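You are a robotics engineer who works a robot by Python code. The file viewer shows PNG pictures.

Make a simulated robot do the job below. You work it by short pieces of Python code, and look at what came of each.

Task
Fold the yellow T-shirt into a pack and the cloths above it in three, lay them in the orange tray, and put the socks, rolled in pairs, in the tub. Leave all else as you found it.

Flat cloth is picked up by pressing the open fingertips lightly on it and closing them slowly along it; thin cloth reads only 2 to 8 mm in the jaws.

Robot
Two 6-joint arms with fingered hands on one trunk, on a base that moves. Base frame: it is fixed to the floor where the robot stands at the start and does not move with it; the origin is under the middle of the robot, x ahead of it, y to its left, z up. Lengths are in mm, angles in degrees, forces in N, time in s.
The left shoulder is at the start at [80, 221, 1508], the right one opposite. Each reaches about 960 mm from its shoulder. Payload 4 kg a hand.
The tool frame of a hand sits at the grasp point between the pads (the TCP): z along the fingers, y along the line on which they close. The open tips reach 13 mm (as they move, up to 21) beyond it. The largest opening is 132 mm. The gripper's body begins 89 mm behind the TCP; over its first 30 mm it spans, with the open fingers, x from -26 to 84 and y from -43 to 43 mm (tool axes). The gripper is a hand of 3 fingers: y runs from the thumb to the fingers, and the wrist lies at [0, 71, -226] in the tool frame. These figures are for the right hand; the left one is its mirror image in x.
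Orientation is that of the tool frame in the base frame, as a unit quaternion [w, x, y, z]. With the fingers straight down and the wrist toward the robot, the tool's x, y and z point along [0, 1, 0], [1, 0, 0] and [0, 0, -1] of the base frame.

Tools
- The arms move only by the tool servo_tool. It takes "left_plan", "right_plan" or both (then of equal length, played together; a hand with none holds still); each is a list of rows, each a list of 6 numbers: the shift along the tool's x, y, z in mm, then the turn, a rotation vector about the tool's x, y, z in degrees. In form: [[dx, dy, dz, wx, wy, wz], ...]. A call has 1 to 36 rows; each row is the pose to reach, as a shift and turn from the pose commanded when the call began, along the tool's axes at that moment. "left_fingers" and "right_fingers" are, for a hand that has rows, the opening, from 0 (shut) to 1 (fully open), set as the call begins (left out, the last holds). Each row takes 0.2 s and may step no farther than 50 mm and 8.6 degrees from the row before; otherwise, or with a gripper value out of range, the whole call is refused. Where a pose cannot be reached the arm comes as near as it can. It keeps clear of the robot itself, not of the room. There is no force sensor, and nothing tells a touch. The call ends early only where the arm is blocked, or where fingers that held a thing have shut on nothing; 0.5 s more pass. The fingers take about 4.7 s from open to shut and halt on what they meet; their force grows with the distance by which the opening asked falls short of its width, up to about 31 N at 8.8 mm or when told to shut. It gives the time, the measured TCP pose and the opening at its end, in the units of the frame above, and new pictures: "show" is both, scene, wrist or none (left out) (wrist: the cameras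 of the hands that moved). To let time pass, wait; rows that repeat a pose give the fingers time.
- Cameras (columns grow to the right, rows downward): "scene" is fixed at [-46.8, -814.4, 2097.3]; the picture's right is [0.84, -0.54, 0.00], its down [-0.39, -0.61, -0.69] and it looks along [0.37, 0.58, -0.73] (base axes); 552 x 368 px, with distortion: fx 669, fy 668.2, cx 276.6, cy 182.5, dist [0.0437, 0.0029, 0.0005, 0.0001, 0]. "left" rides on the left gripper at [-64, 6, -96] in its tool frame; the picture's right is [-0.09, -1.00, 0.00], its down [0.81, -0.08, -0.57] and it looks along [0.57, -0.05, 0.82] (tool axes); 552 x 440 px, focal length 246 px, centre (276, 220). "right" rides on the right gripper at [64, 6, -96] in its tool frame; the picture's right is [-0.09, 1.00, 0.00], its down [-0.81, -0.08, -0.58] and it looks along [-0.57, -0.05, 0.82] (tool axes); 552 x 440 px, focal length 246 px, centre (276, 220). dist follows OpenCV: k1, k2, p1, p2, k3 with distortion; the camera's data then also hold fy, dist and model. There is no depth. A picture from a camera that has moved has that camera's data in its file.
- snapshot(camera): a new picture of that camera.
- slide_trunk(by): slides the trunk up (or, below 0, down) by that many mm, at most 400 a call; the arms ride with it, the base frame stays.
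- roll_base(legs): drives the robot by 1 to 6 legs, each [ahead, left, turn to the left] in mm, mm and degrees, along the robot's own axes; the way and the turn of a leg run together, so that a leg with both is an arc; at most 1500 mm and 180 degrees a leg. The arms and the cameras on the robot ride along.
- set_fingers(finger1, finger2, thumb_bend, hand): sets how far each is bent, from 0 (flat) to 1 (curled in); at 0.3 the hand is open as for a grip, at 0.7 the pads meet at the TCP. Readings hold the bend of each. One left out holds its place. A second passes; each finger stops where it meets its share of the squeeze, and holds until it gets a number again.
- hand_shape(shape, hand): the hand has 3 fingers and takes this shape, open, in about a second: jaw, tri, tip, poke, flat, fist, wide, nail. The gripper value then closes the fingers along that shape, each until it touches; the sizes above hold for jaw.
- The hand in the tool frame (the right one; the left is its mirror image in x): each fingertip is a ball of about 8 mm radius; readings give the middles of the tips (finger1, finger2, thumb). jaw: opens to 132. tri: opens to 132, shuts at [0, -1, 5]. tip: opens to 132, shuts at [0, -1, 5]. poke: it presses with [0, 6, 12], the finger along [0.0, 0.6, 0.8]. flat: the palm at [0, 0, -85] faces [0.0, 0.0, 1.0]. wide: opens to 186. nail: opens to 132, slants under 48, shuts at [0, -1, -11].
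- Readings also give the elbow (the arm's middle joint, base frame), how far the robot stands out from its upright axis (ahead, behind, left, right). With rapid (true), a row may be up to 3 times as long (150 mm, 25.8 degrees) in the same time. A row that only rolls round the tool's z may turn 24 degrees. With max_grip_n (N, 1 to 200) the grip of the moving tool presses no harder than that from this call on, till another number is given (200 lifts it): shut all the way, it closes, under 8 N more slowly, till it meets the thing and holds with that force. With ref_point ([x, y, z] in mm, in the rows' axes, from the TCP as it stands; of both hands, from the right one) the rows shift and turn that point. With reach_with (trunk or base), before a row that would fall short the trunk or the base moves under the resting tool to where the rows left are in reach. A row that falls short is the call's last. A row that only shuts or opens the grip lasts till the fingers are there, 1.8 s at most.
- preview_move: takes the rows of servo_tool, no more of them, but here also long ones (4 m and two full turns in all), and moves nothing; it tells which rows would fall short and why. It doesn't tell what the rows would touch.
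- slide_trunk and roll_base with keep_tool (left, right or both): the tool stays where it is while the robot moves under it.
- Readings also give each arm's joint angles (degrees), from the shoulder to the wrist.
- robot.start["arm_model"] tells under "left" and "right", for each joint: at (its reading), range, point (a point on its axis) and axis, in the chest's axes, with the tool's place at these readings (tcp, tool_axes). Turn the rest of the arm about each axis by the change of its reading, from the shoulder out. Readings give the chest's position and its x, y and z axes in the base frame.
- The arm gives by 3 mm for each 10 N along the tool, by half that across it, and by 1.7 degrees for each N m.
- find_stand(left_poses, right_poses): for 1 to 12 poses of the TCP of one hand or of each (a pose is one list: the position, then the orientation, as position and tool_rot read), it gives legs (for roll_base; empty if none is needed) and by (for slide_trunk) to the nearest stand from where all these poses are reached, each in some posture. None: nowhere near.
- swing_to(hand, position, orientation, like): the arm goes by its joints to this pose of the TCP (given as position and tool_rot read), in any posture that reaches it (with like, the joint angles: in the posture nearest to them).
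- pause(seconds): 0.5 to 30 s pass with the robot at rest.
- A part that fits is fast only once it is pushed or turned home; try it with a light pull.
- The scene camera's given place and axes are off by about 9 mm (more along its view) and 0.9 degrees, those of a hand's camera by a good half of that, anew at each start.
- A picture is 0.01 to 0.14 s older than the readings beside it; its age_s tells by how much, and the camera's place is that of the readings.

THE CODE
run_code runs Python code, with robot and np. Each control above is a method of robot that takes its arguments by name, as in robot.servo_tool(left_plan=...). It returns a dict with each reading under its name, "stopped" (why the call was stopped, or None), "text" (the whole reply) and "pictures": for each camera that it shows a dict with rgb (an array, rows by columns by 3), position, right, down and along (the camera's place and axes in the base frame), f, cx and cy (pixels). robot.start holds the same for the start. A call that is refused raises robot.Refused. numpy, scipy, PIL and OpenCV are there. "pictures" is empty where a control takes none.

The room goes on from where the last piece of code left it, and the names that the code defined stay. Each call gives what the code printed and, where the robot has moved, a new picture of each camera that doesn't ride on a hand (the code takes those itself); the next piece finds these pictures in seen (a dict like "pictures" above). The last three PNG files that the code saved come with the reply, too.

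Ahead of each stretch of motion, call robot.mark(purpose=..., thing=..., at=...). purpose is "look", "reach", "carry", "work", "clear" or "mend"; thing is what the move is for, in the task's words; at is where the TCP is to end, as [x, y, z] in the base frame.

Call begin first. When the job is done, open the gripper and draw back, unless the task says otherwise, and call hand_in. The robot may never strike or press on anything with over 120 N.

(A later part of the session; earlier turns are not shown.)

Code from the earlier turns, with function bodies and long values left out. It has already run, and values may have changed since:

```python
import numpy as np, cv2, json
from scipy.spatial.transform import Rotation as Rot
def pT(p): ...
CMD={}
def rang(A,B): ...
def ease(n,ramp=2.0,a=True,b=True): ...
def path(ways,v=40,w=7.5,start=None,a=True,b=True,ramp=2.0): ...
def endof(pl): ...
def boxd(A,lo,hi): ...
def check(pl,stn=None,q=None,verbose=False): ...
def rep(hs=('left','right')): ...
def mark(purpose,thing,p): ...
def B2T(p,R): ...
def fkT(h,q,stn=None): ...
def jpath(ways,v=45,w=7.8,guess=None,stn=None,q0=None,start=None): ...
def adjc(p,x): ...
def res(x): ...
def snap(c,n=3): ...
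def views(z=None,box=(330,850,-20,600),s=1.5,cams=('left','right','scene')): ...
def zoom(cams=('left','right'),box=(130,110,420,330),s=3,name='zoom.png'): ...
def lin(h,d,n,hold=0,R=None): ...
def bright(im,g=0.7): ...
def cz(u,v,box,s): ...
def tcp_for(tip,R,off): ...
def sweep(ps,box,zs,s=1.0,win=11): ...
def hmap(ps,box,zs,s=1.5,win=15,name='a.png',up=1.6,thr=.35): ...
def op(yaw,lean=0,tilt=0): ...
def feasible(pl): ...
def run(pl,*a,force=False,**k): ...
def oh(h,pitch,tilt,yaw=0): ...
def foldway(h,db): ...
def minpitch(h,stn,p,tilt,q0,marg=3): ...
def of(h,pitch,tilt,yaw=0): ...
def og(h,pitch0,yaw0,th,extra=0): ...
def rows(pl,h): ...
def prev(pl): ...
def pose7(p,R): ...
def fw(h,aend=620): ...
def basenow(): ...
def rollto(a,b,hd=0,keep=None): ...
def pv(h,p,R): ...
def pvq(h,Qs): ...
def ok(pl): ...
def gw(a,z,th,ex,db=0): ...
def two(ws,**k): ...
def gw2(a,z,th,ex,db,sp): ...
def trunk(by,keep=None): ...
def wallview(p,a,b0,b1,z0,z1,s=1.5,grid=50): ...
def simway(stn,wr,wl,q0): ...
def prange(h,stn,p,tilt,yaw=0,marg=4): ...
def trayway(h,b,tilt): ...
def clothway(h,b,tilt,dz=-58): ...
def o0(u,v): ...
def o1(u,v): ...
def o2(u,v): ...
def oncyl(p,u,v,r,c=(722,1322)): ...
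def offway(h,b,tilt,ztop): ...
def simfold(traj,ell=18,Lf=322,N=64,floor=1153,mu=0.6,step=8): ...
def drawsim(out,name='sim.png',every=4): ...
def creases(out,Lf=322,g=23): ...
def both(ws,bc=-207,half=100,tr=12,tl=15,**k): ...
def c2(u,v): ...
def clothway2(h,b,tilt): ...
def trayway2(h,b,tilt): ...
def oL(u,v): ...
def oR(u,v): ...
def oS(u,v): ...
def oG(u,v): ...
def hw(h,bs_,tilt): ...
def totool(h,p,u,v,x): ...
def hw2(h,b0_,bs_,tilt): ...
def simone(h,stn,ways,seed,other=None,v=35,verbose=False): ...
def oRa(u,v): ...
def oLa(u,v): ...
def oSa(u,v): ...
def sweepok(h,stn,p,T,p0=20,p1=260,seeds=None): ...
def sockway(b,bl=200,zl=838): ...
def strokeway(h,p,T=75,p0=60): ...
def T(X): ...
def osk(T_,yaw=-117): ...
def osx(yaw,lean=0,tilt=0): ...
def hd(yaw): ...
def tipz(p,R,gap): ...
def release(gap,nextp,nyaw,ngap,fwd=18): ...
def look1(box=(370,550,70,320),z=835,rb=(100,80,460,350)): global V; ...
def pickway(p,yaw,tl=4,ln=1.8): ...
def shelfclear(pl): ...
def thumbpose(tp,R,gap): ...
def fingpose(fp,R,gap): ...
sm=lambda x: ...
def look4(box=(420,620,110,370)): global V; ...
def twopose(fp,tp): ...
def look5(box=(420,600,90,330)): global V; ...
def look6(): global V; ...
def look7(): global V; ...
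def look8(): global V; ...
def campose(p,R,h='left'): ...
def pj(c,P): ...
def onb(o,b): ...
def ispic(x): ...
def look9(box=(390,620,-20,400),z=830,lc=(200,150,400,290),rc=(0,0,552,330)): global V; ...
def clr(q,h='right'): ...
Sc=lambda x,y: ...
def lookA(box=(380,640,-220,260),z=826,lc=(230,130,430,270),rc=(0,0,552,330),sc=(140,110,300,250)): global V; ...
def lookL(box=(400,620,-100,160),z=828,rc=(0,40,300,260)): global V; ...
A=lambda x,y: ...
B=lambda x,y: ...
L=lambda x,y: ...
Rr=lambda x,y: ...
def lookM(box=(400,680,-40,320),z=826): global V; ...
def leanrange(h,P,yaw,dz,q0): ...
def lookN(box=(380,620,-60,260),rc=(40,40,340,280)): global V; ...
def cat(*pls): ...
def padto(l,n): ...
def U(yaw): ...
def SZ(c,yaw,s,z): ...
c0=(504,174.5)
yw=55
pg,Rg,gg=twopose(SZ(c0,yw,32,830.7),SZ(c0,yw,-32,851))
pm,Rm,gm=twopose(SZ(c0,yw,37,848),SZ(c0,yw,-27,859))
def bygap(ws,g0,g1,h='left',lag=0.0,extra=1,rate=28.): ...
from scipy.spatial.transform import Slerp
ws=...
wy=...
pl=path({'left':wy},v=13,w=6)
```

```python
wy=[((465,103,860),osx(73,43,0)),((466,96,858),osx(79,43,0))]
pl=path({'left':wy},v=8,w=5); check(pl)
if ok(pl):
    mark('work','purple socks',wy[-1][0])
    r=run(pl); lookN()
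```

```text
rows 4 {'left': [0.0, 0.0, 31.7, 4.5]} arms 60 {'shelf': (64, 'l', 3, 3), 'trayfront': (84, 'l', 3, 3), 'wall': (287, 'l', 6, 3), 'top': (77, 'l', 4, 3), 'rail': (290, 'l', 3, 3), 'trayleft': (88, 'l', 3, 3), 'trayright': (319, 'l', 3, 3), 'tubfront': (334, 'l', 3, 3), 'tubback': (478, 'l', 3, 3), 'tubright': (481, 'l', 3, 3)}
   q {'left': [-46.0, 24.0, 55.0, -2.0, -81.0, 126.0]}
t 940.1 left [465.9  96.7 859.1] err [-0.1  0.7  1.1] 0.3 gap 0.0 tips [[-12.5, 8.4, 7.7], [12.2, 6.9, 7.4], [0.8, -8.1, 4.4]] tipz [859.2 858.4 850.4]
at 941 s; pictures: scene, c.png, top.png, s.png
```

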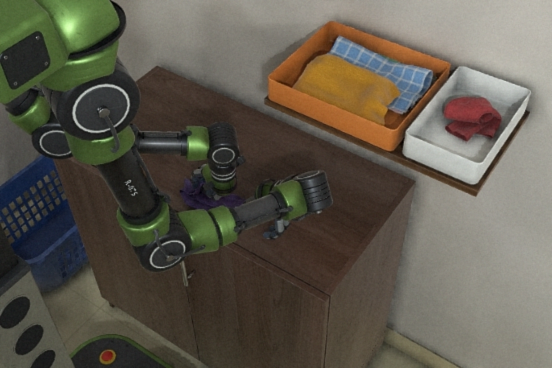

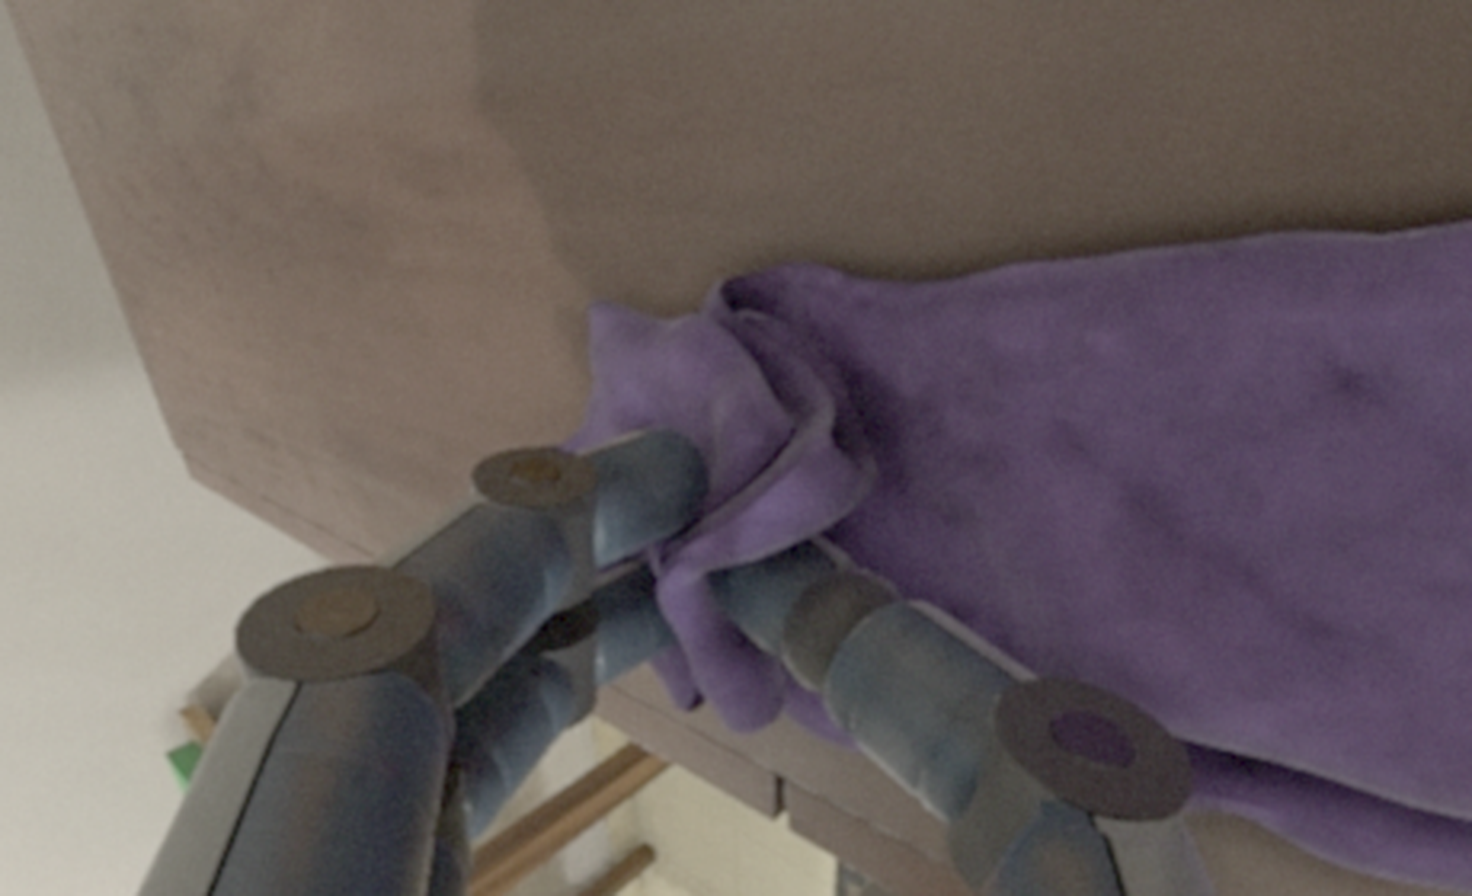

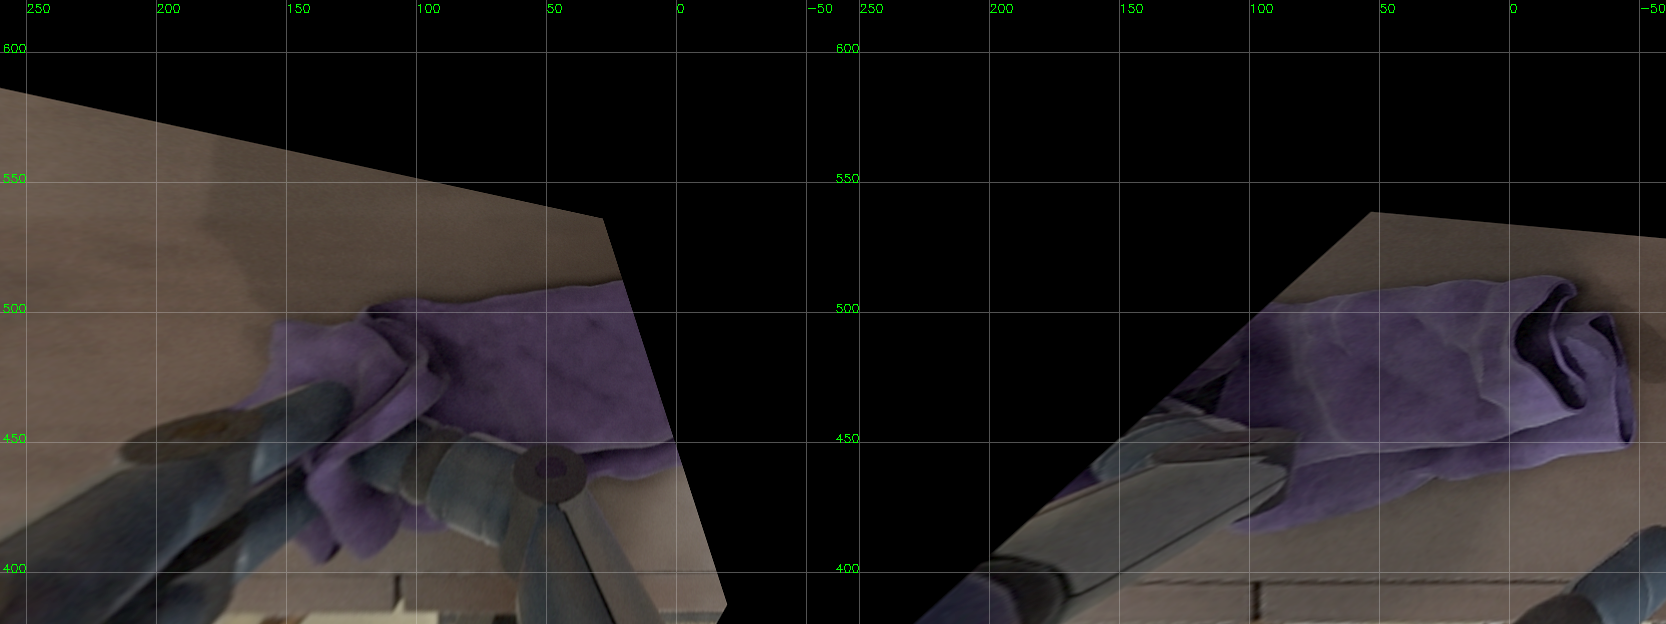

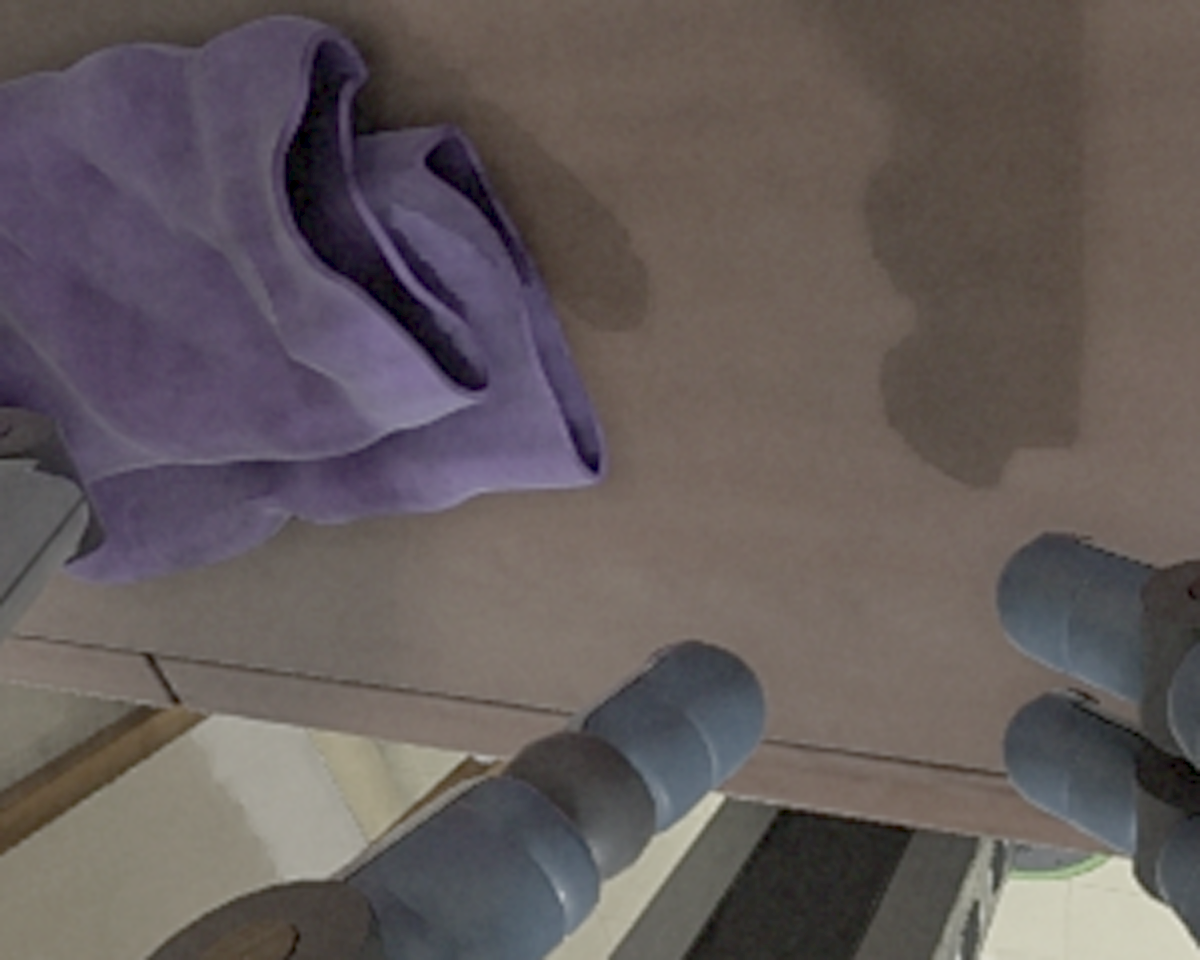

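```python
c1=(466,96); y1=79
p0,R0=CMD['left']
ws=[(p0,R0,0.),
    twopose(SZ(c1,y1,8,858),SZ(c1,y1,-19,849)),
    twopose(SZ(c1,y1+1,3,855),SZ(c1,y1+1,-35,850)),
    twopose(SZ(c1,y1+2,-4,851),SZ(c1,y1+2,-52,853))]
for w in ws: print(w[0],round(w[2],1),np.degrees(np.arcsin(w[1][2,1])).round(1))
g1=ws[-1][2]
pl=bygap(ws,0,g1,extra=0)
# limit the turn per row
def resample(pl,h='left',wmax=8.0):
    L=[CMD[h]]+pl[h]; out=[]
    for (pa,Ra),(pb,Rb) in zip(L,L[1:]):
        k=int(np.ceil(rang(Ra,Rb)/wmax+1e-9)); k=max(k,1)
        sl=Slerp([0,1],Rot.from_matrix([Ra,Rb]))
        out+=[(pa+(pb-pa)*(i+1)/k,sl((i+1)/k).as_matrix()) for i in range(k)]
    return {h:out}
L=[CMD['left']]+pl['left']; print([round(rang(a[1],b[1]),1) for a,b in zip(L,L[1:])])
check(pl)
```

```text
[466.  96. 858.] 0.0 43.0
[464.7  89.2 857.8] 12.2 20.1
[463.1  79.7 857.1] 22.0 8.7
[461.7  68.6 856.6] 31.7 -1.4
[np.float64(10.5), np.float64(10.5), np.float64(7.2), np.float64(6.5), np.float64(5.9), np.float64(3.9)]
rows 6 {'left': [0.0, 0.0, 34.8, 9.8]} arms 82 {'shelf': (78, 'l', 3, 0), 'trayfront': (95, 'l', 3, 0), 'wall': (278, 'l', 6, 5), 'top': (90, 'l', 4, 0), 'rail': (272, 'l', 3, 2), 'trayleft': (99, 'l', 3, 0), 'trayright': (346, 'l', 3, 0), 'tubfront': (361, 'l', 3, 0), 'tubback': (496, 'l', 3, 0), 'tubright': (511, 'l', 3, 0)}
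   q {'left': [-30.0, 11.0, 76.0, 40.0, -73.0, 104.0]}
at 941 s; pictures: none, as the robot has not moved
```

```python
ws=[(p0,R0,0.),
    twopose(SZ(c1,y1,7,860),SZ(c1,y1,-18,848.5)),
    twopose(SZ(c1,y1+1,2,857),SZ(c1,y1+1,-36,849)),
    twopose(SZ(c1,y1+2,-5,851),SZ(c1,y1+2,-54,852))]
for w in ws: print(w[0],round(w[2],1),np.degrees(np.arcsin(w[1][2,1])).round(1))
g1=ws[-1][2]
pl=bygap(ws,0,g1,extra=0)
L=[CMD['left']]+pl['left']; print([round(rang(a[1],b[1]),1) for a,b in zip(L,L[1:])])
pl=resample(pl,wmax=8.4); check(pl)
if ok(pl):
    mark('work','purple socks',ws[-1][0])
    r=run(pl,fl=g1/132); lookN()
```

```text
[466.  96. 858.] 0.0 43.0
[464.6  88.7 858.4] 11.2 26.5
[462.9  78.4 857.5] 22.5 13.1
[461.4  67.  856.1] 32.7 -0.2
[np.float64(8.2), np.float64(8.2), np.float64(6.7), np.float64(6.7), np.float64(7.3), np.float64(6.2)]
rows 6 {'left': [0.0, 0.0, 34.6, 7.5]} arms 78 {'shelf': (74, 'l', 3, 0), 'trayfront': (92, 'l', 3, 0), 'wall': (278, 'l', 6, 5), 'top': (88, 'l', 4, 0), 'rail': (272, 'l', 3, 2), 'trayleft': (96, 'l', 3, 0), 'trayright': (339, 'l', 3, 0), 'tubfront': (354, 'l', 3, 0), 'tubback': (491, 'l', 3, 0), 'tubright': (502, 'l', 3, 0)}
   q {'left': [-31.0, 11.0, 76.0, 39.0, -73.0, 105.0]}
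t 946.1 left [461.1  68.  857. ] err [-0.3  1.   0.9] 0.3 gap 32.0 tips [[-12.2, 25.0, 6.0], [12.4, 23.6, 5.0], [0.4, -26.1, 4.3]] tipz [850.9 851.9 852.8]
at 946 s; pictures: scene, c.png, top.png, s.png
```

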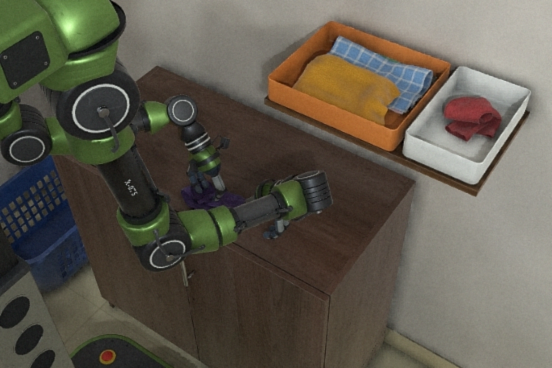

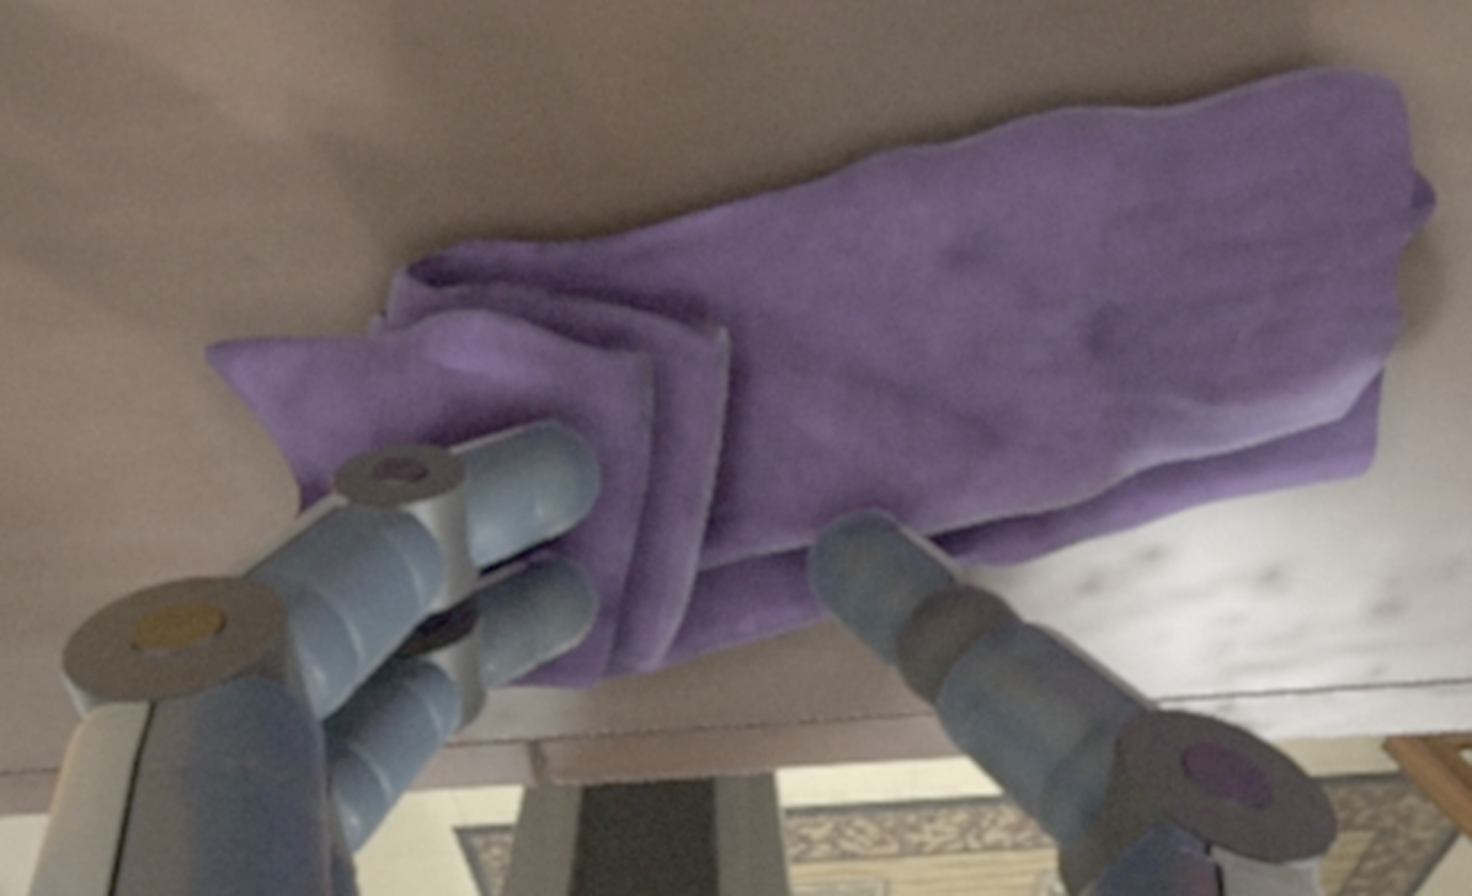

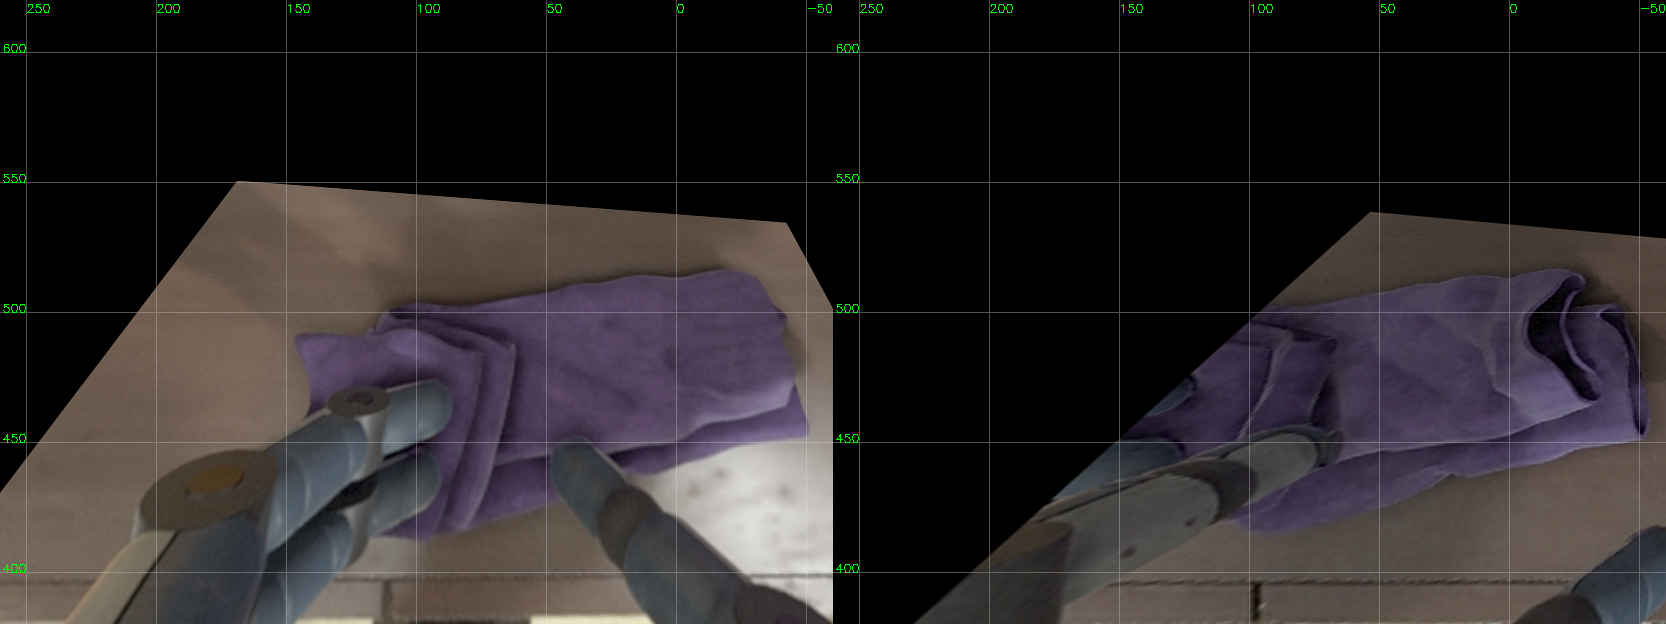

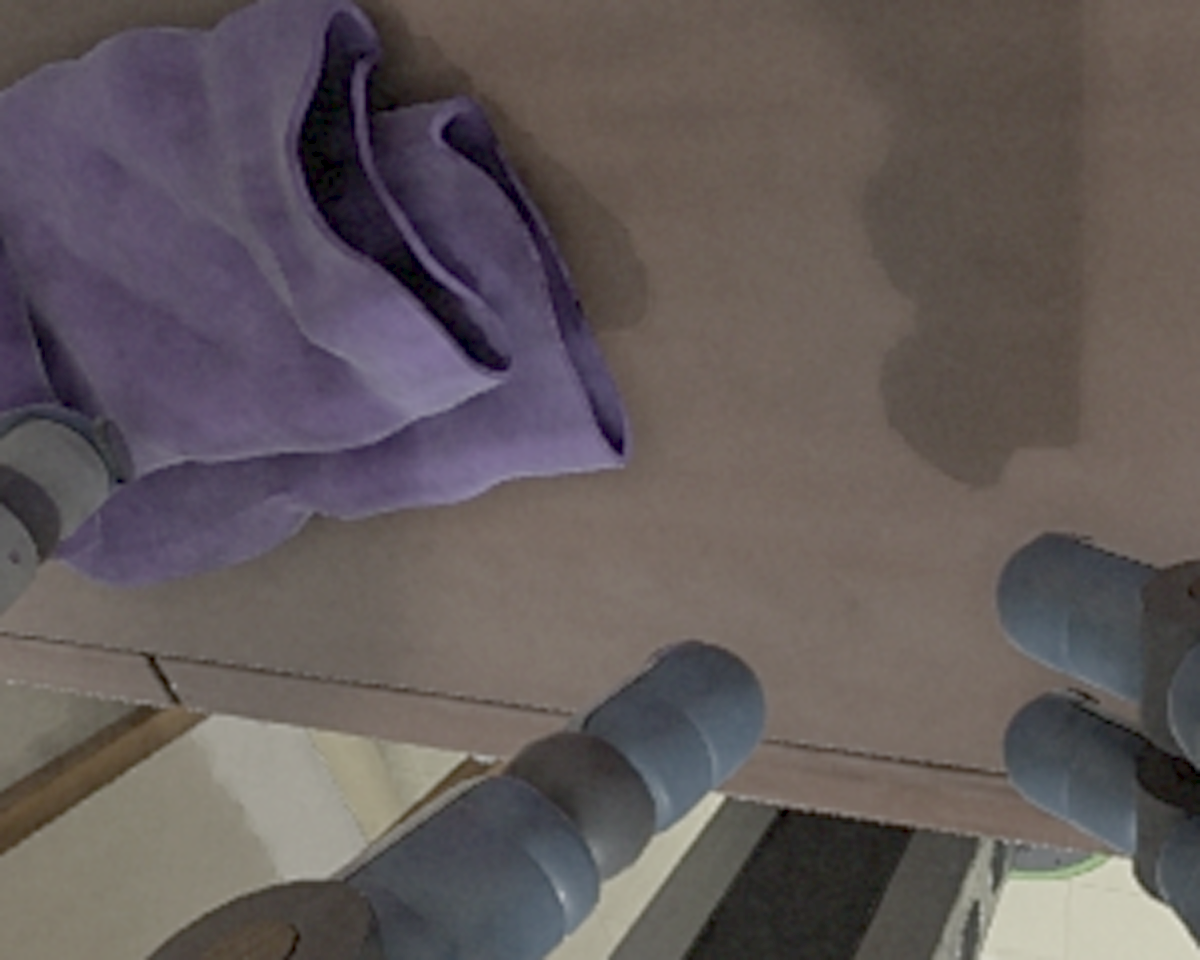

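```python
W4=[twopose((465,104,866),(460,56,865)),twopose((467,141,863),(462,90,868)),twopose((468,154,846),(463,103,864)),twopose((468,152,832),(463,105,857))]
for w in W4: print(w[0],round(w[2],1),np.degrees(np.arcsin(w[1][2,1])).round(1))
pl=path({'left':[(w[0],w[1]) for w in W4]},v=14,w=5); check(pl)
if ok(pl):
    mark('reach','purple socks',W4[-1][0])
    r=run(pl,fl=W4[-1][2]/132); lookN()
```

```text
[462.5  80.  870.1] 32.0 2.1
[464.6 116.  870.1] 35.2 -4.7
[465.7 130.1 859.3] 38.0 -18.5
[465.7 130.7 848.5] 37.2 -26.9
rows 10 {'left': [0.0, 0.0, 34.2, 6.1]} arms 117 {'shelf': (138, 'l', 3, 0), 'trayfront': (151, 'l', 3, 0), 'wall': (269, 'l', 6, 9), 'top': (86, 'l', 4, 9), 'rail': (266, 'l', 3, 4), 'trayleft': (154, 'l', 3, 0), 'trayright': (424, 'l', 4, 0), 'tubfront': (439, 'l', 4, 0), 'tubback': (538, 'l', 6, 0), 'tubright': (584, 'l', 4, 0)}
   q {'left': [-11.0, 6.0, 71.0, 68.0, -81.0, 80.0]}
t 948.9 left [465.6 132.1 849.2] err [-0.1  1.5  0.7] 0.4 gap 35.5 tips [[-11.7, 26.6, 5.8], [12.5, 25.6, 4.7], [0.5, -27.2, 4.0]] tipz [831.9 833.3 858.1]
at 949 s; pictures: scene, c.png, top.png, s.png
```

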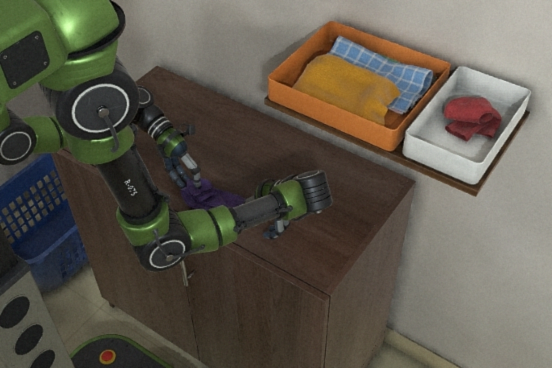

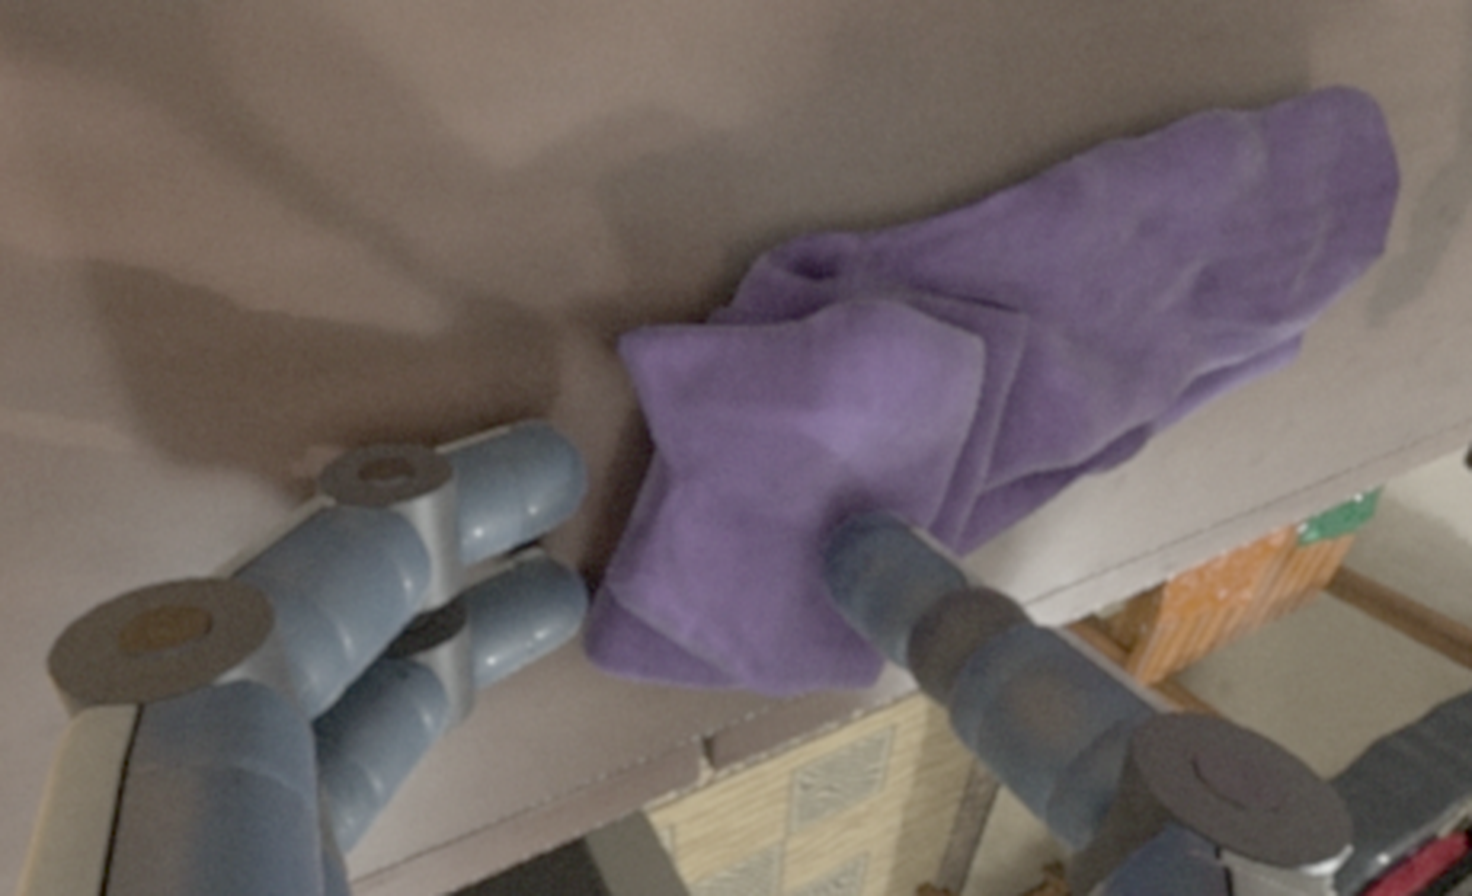

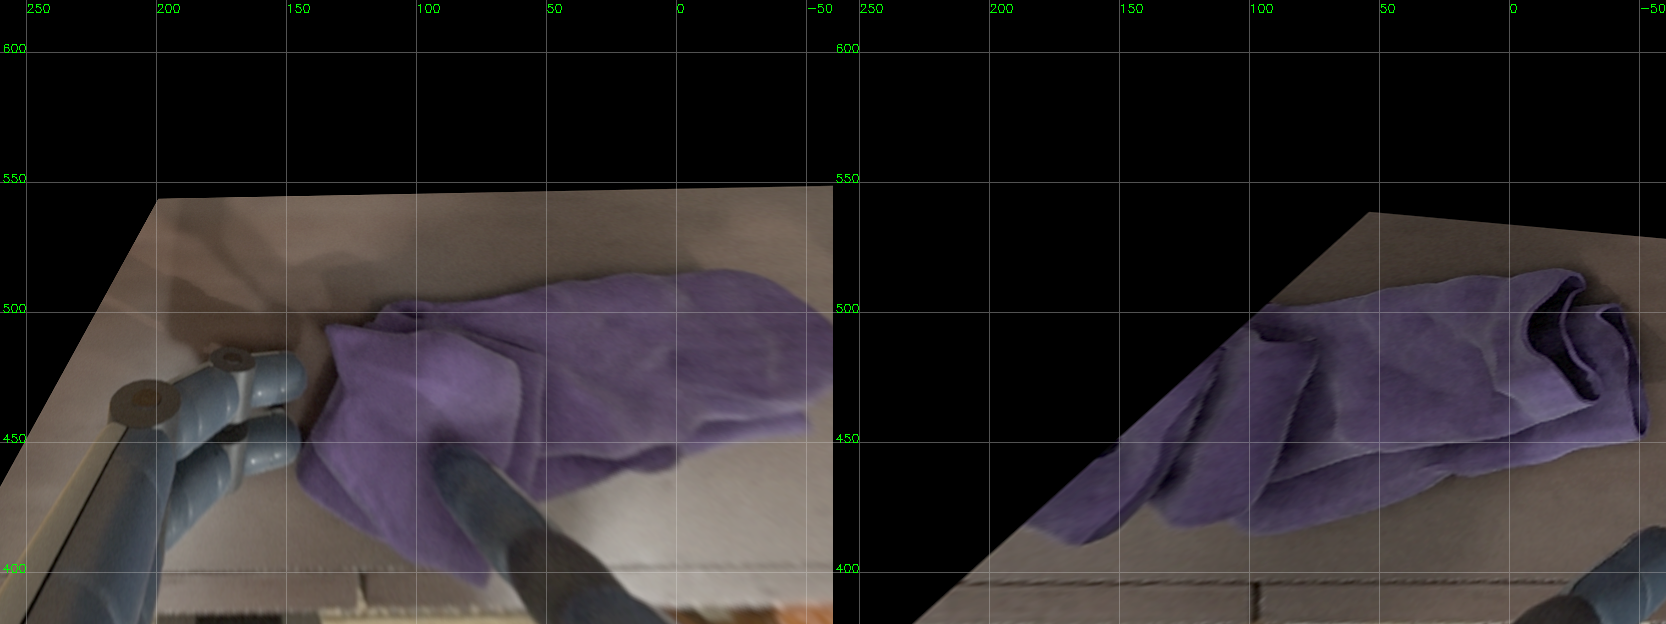

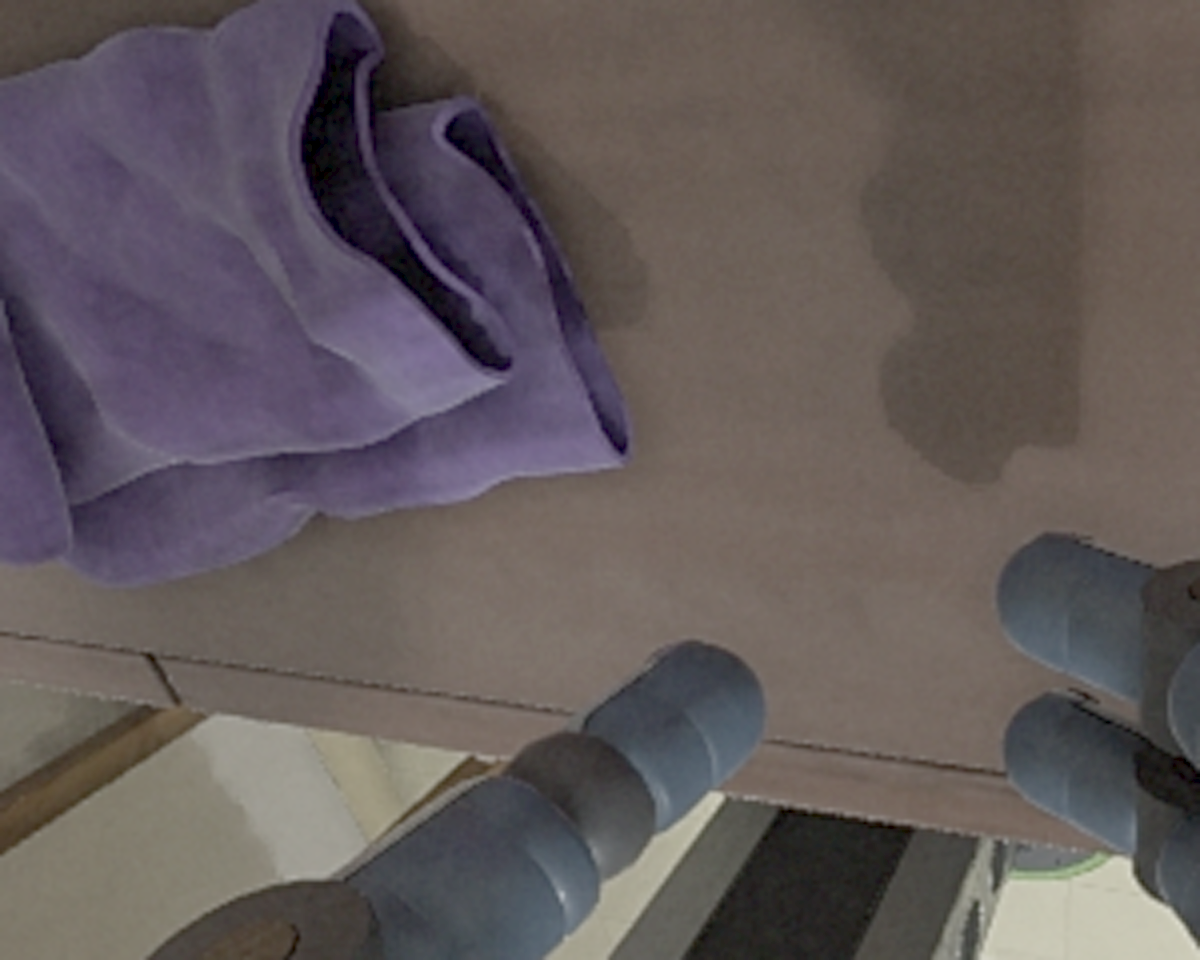

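```python
ws=[(CMD['left'][0],CMD['left'][1],W4[-1][2]),
    twopose((468,153,833),(463,109,853.5)),
    twopose((468,158,839),(465,134,852.5)),
    twopose((468,160,846),(466,146,853))]
for w in ws: print(w[0],round(w[2],1),np.degrees(np.arcsin(w[1][2,1])).round(1))
pl=resample(bygap(ws,ws[0][2],0)); check(pl)
if ok(pl):
    mark('reach','purple socks',ws[-1][0])
    r=run(pl,fl=0,max_grip_n=10); lookN()
```

```text
[465.7 130.7 848.5] 37.2 -26.9
[465.7 133.  847.4] 32.5 -23.8
[466.8 148.2 849.7] 11.4 -27.3
[467.3 154.9 853.6] -0.5 -23.1
rows 8 {'left': [0.0, 0.0, 30.3, 3.2]} arms 190 {'shelf': (248, 'l', 4, 0), 'trayfront': (270, 'l', 4, 0), 'wall': (267, 'l', 6, 4), 'top': (87, 'l', 4, 1), 'rail': (285, 'l', 3, 7), 'trayleft': (272, 'l', 4, 0), 'trayright': (533, 'l', 4, 0), 'tubfront': (549, 'l', 4, 0), 'tubback': (629, 'l', 6, 0), 'tubright': (696, 'l', 4, 0)}
   q {'left': [-9.0, 6.0, 74.0, 64.0, -85.0, 81.0]}
t 951.1 left [467.8 156.5 854. ] err [0.6 1.9 0.5] 0.4 gap 0.0 tips [[-11.3, 4.9, 6.9], [11.9, 5.6, 5.7], [-0.5, -8.1, 4.7]] tipz [845.8 846.5 852.9]
at 952 s; pictures: scene, c.png, top.png, s.png
```

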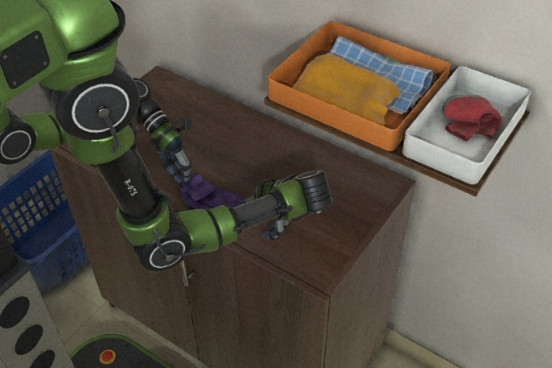

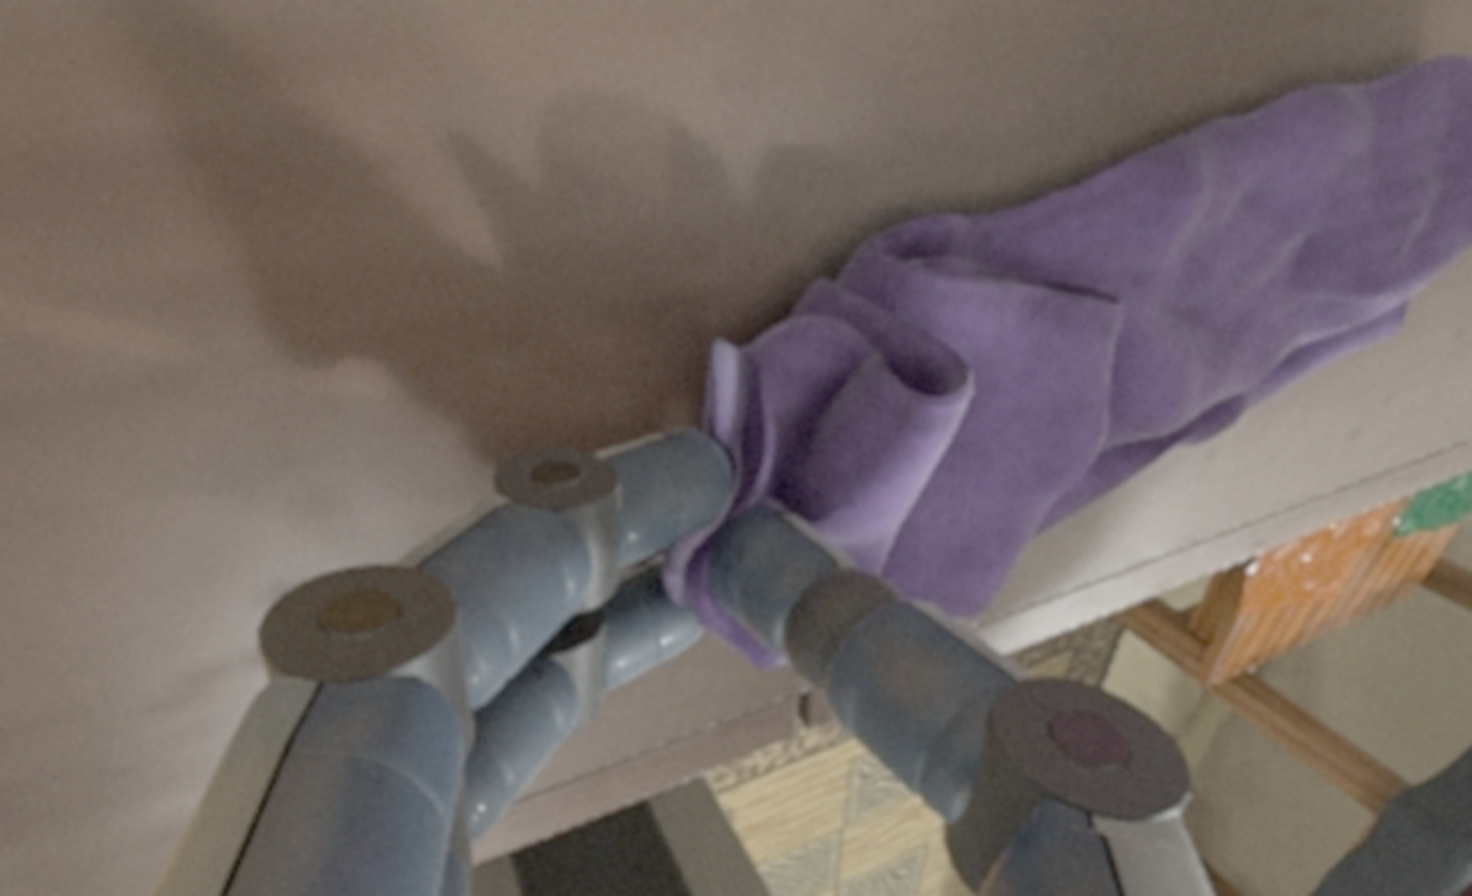

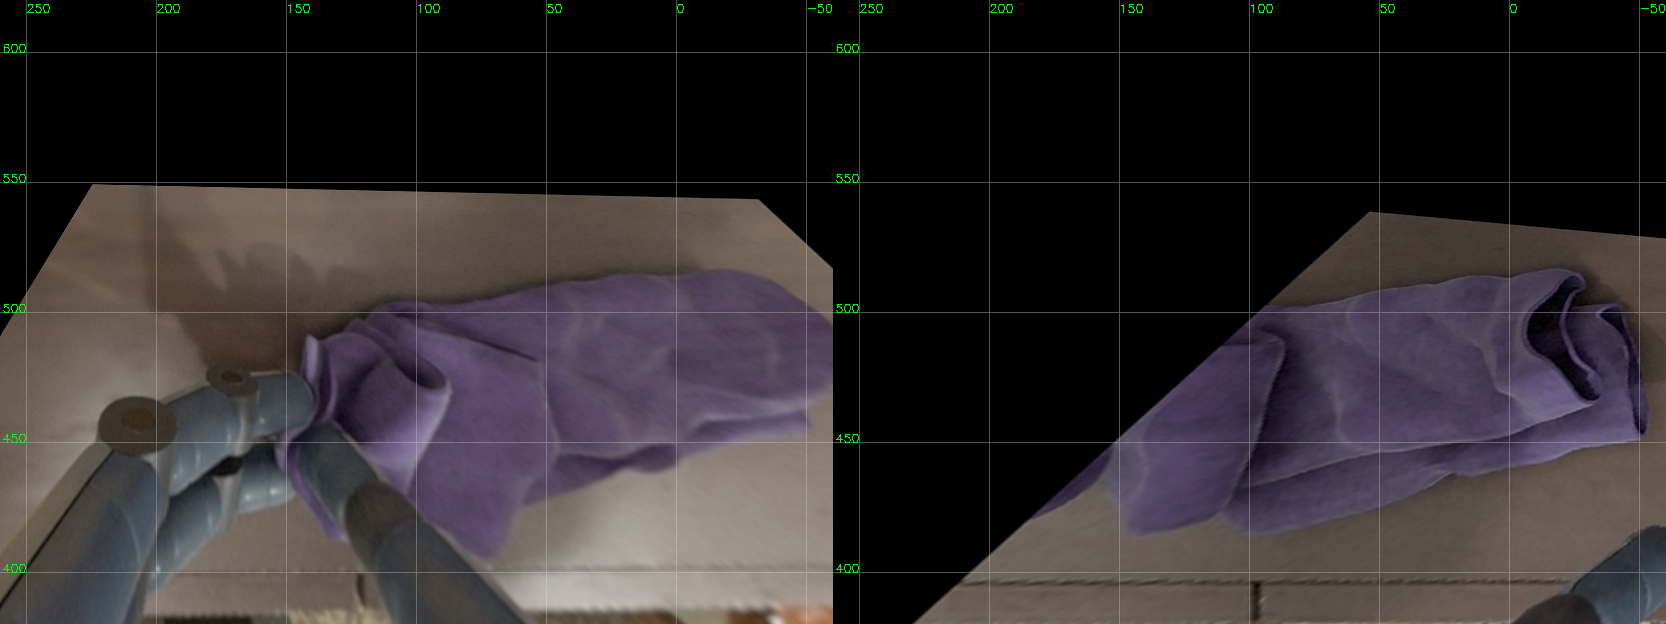

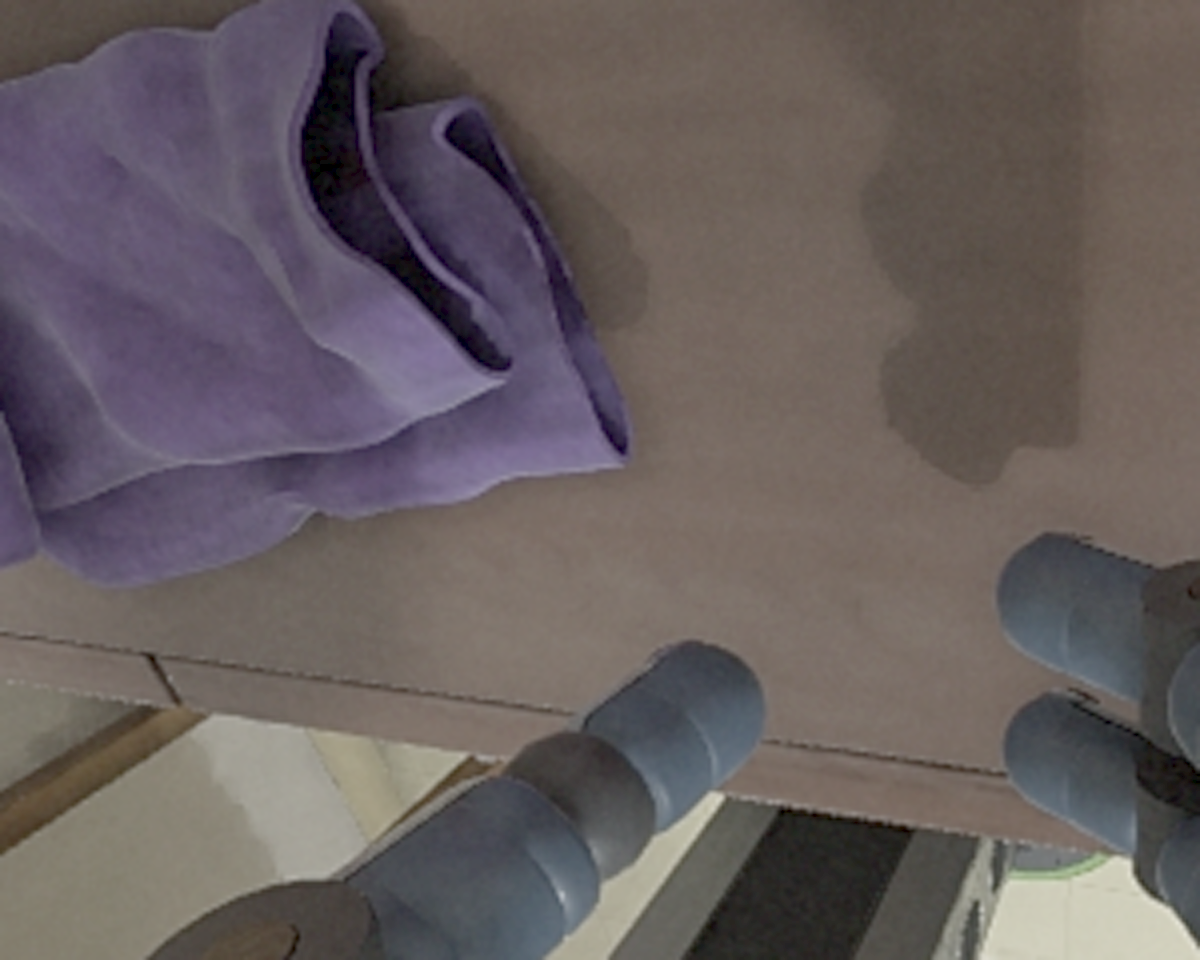

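```python
wy=[((486,180,852),osx(72,-24,0)),((503,199,846),osx(62,-22,0)),((497,186,872),osx(65,-8,0)),((482,152,897),osx(74,12,0)),((468,108,893),osx(83,30,0)),((464,80,876),osx(87,37,0)),((464,74,866),osx(88,37,0))]
pl=path({'left':wy},v=17,w=6.5); check(pl)
if ok(pl):
    mark('work','purple socks',wy[-1][0])
    r=run(pl); lookN()
```

```text
rows 16 {'left': [0.0, 0.0, 13.3, 11.3]} arms 58 {'shelf': (47, 'l', 3, 14), 'trayfront': (65, 'l', 3, 14), 'wall': (200, 'l', 3, 3), 'top': (88, 'l', 4, 3), 'rail': (216, 'l', 3, 6), 'trayleft': (69, 'l', 3, 14), 'trayright': (309, 'l', 3, 15), 'tubfront': (325, 'l', 3, 15), 'tubback': (465, 'l', 3, 15), 'tubright': (473, 'l', 3, 15)}
   q {'left': [-45.0, 26.0, 56.0, 2.0, -79.0, 133.0]}
t 959.0 left [464.1  74.8 866.8] err [0.1 0.8 0.8] 0.6 gap 0.0 tips [[-11.3, 4.9, 6.9], [11.9, 5.6, 5.7], [-0.5, -8.1, 4.7]] tipz [864.3 865.6 858.2]
at 959 s; pictures: scene, c.png, top.png, s.png
```

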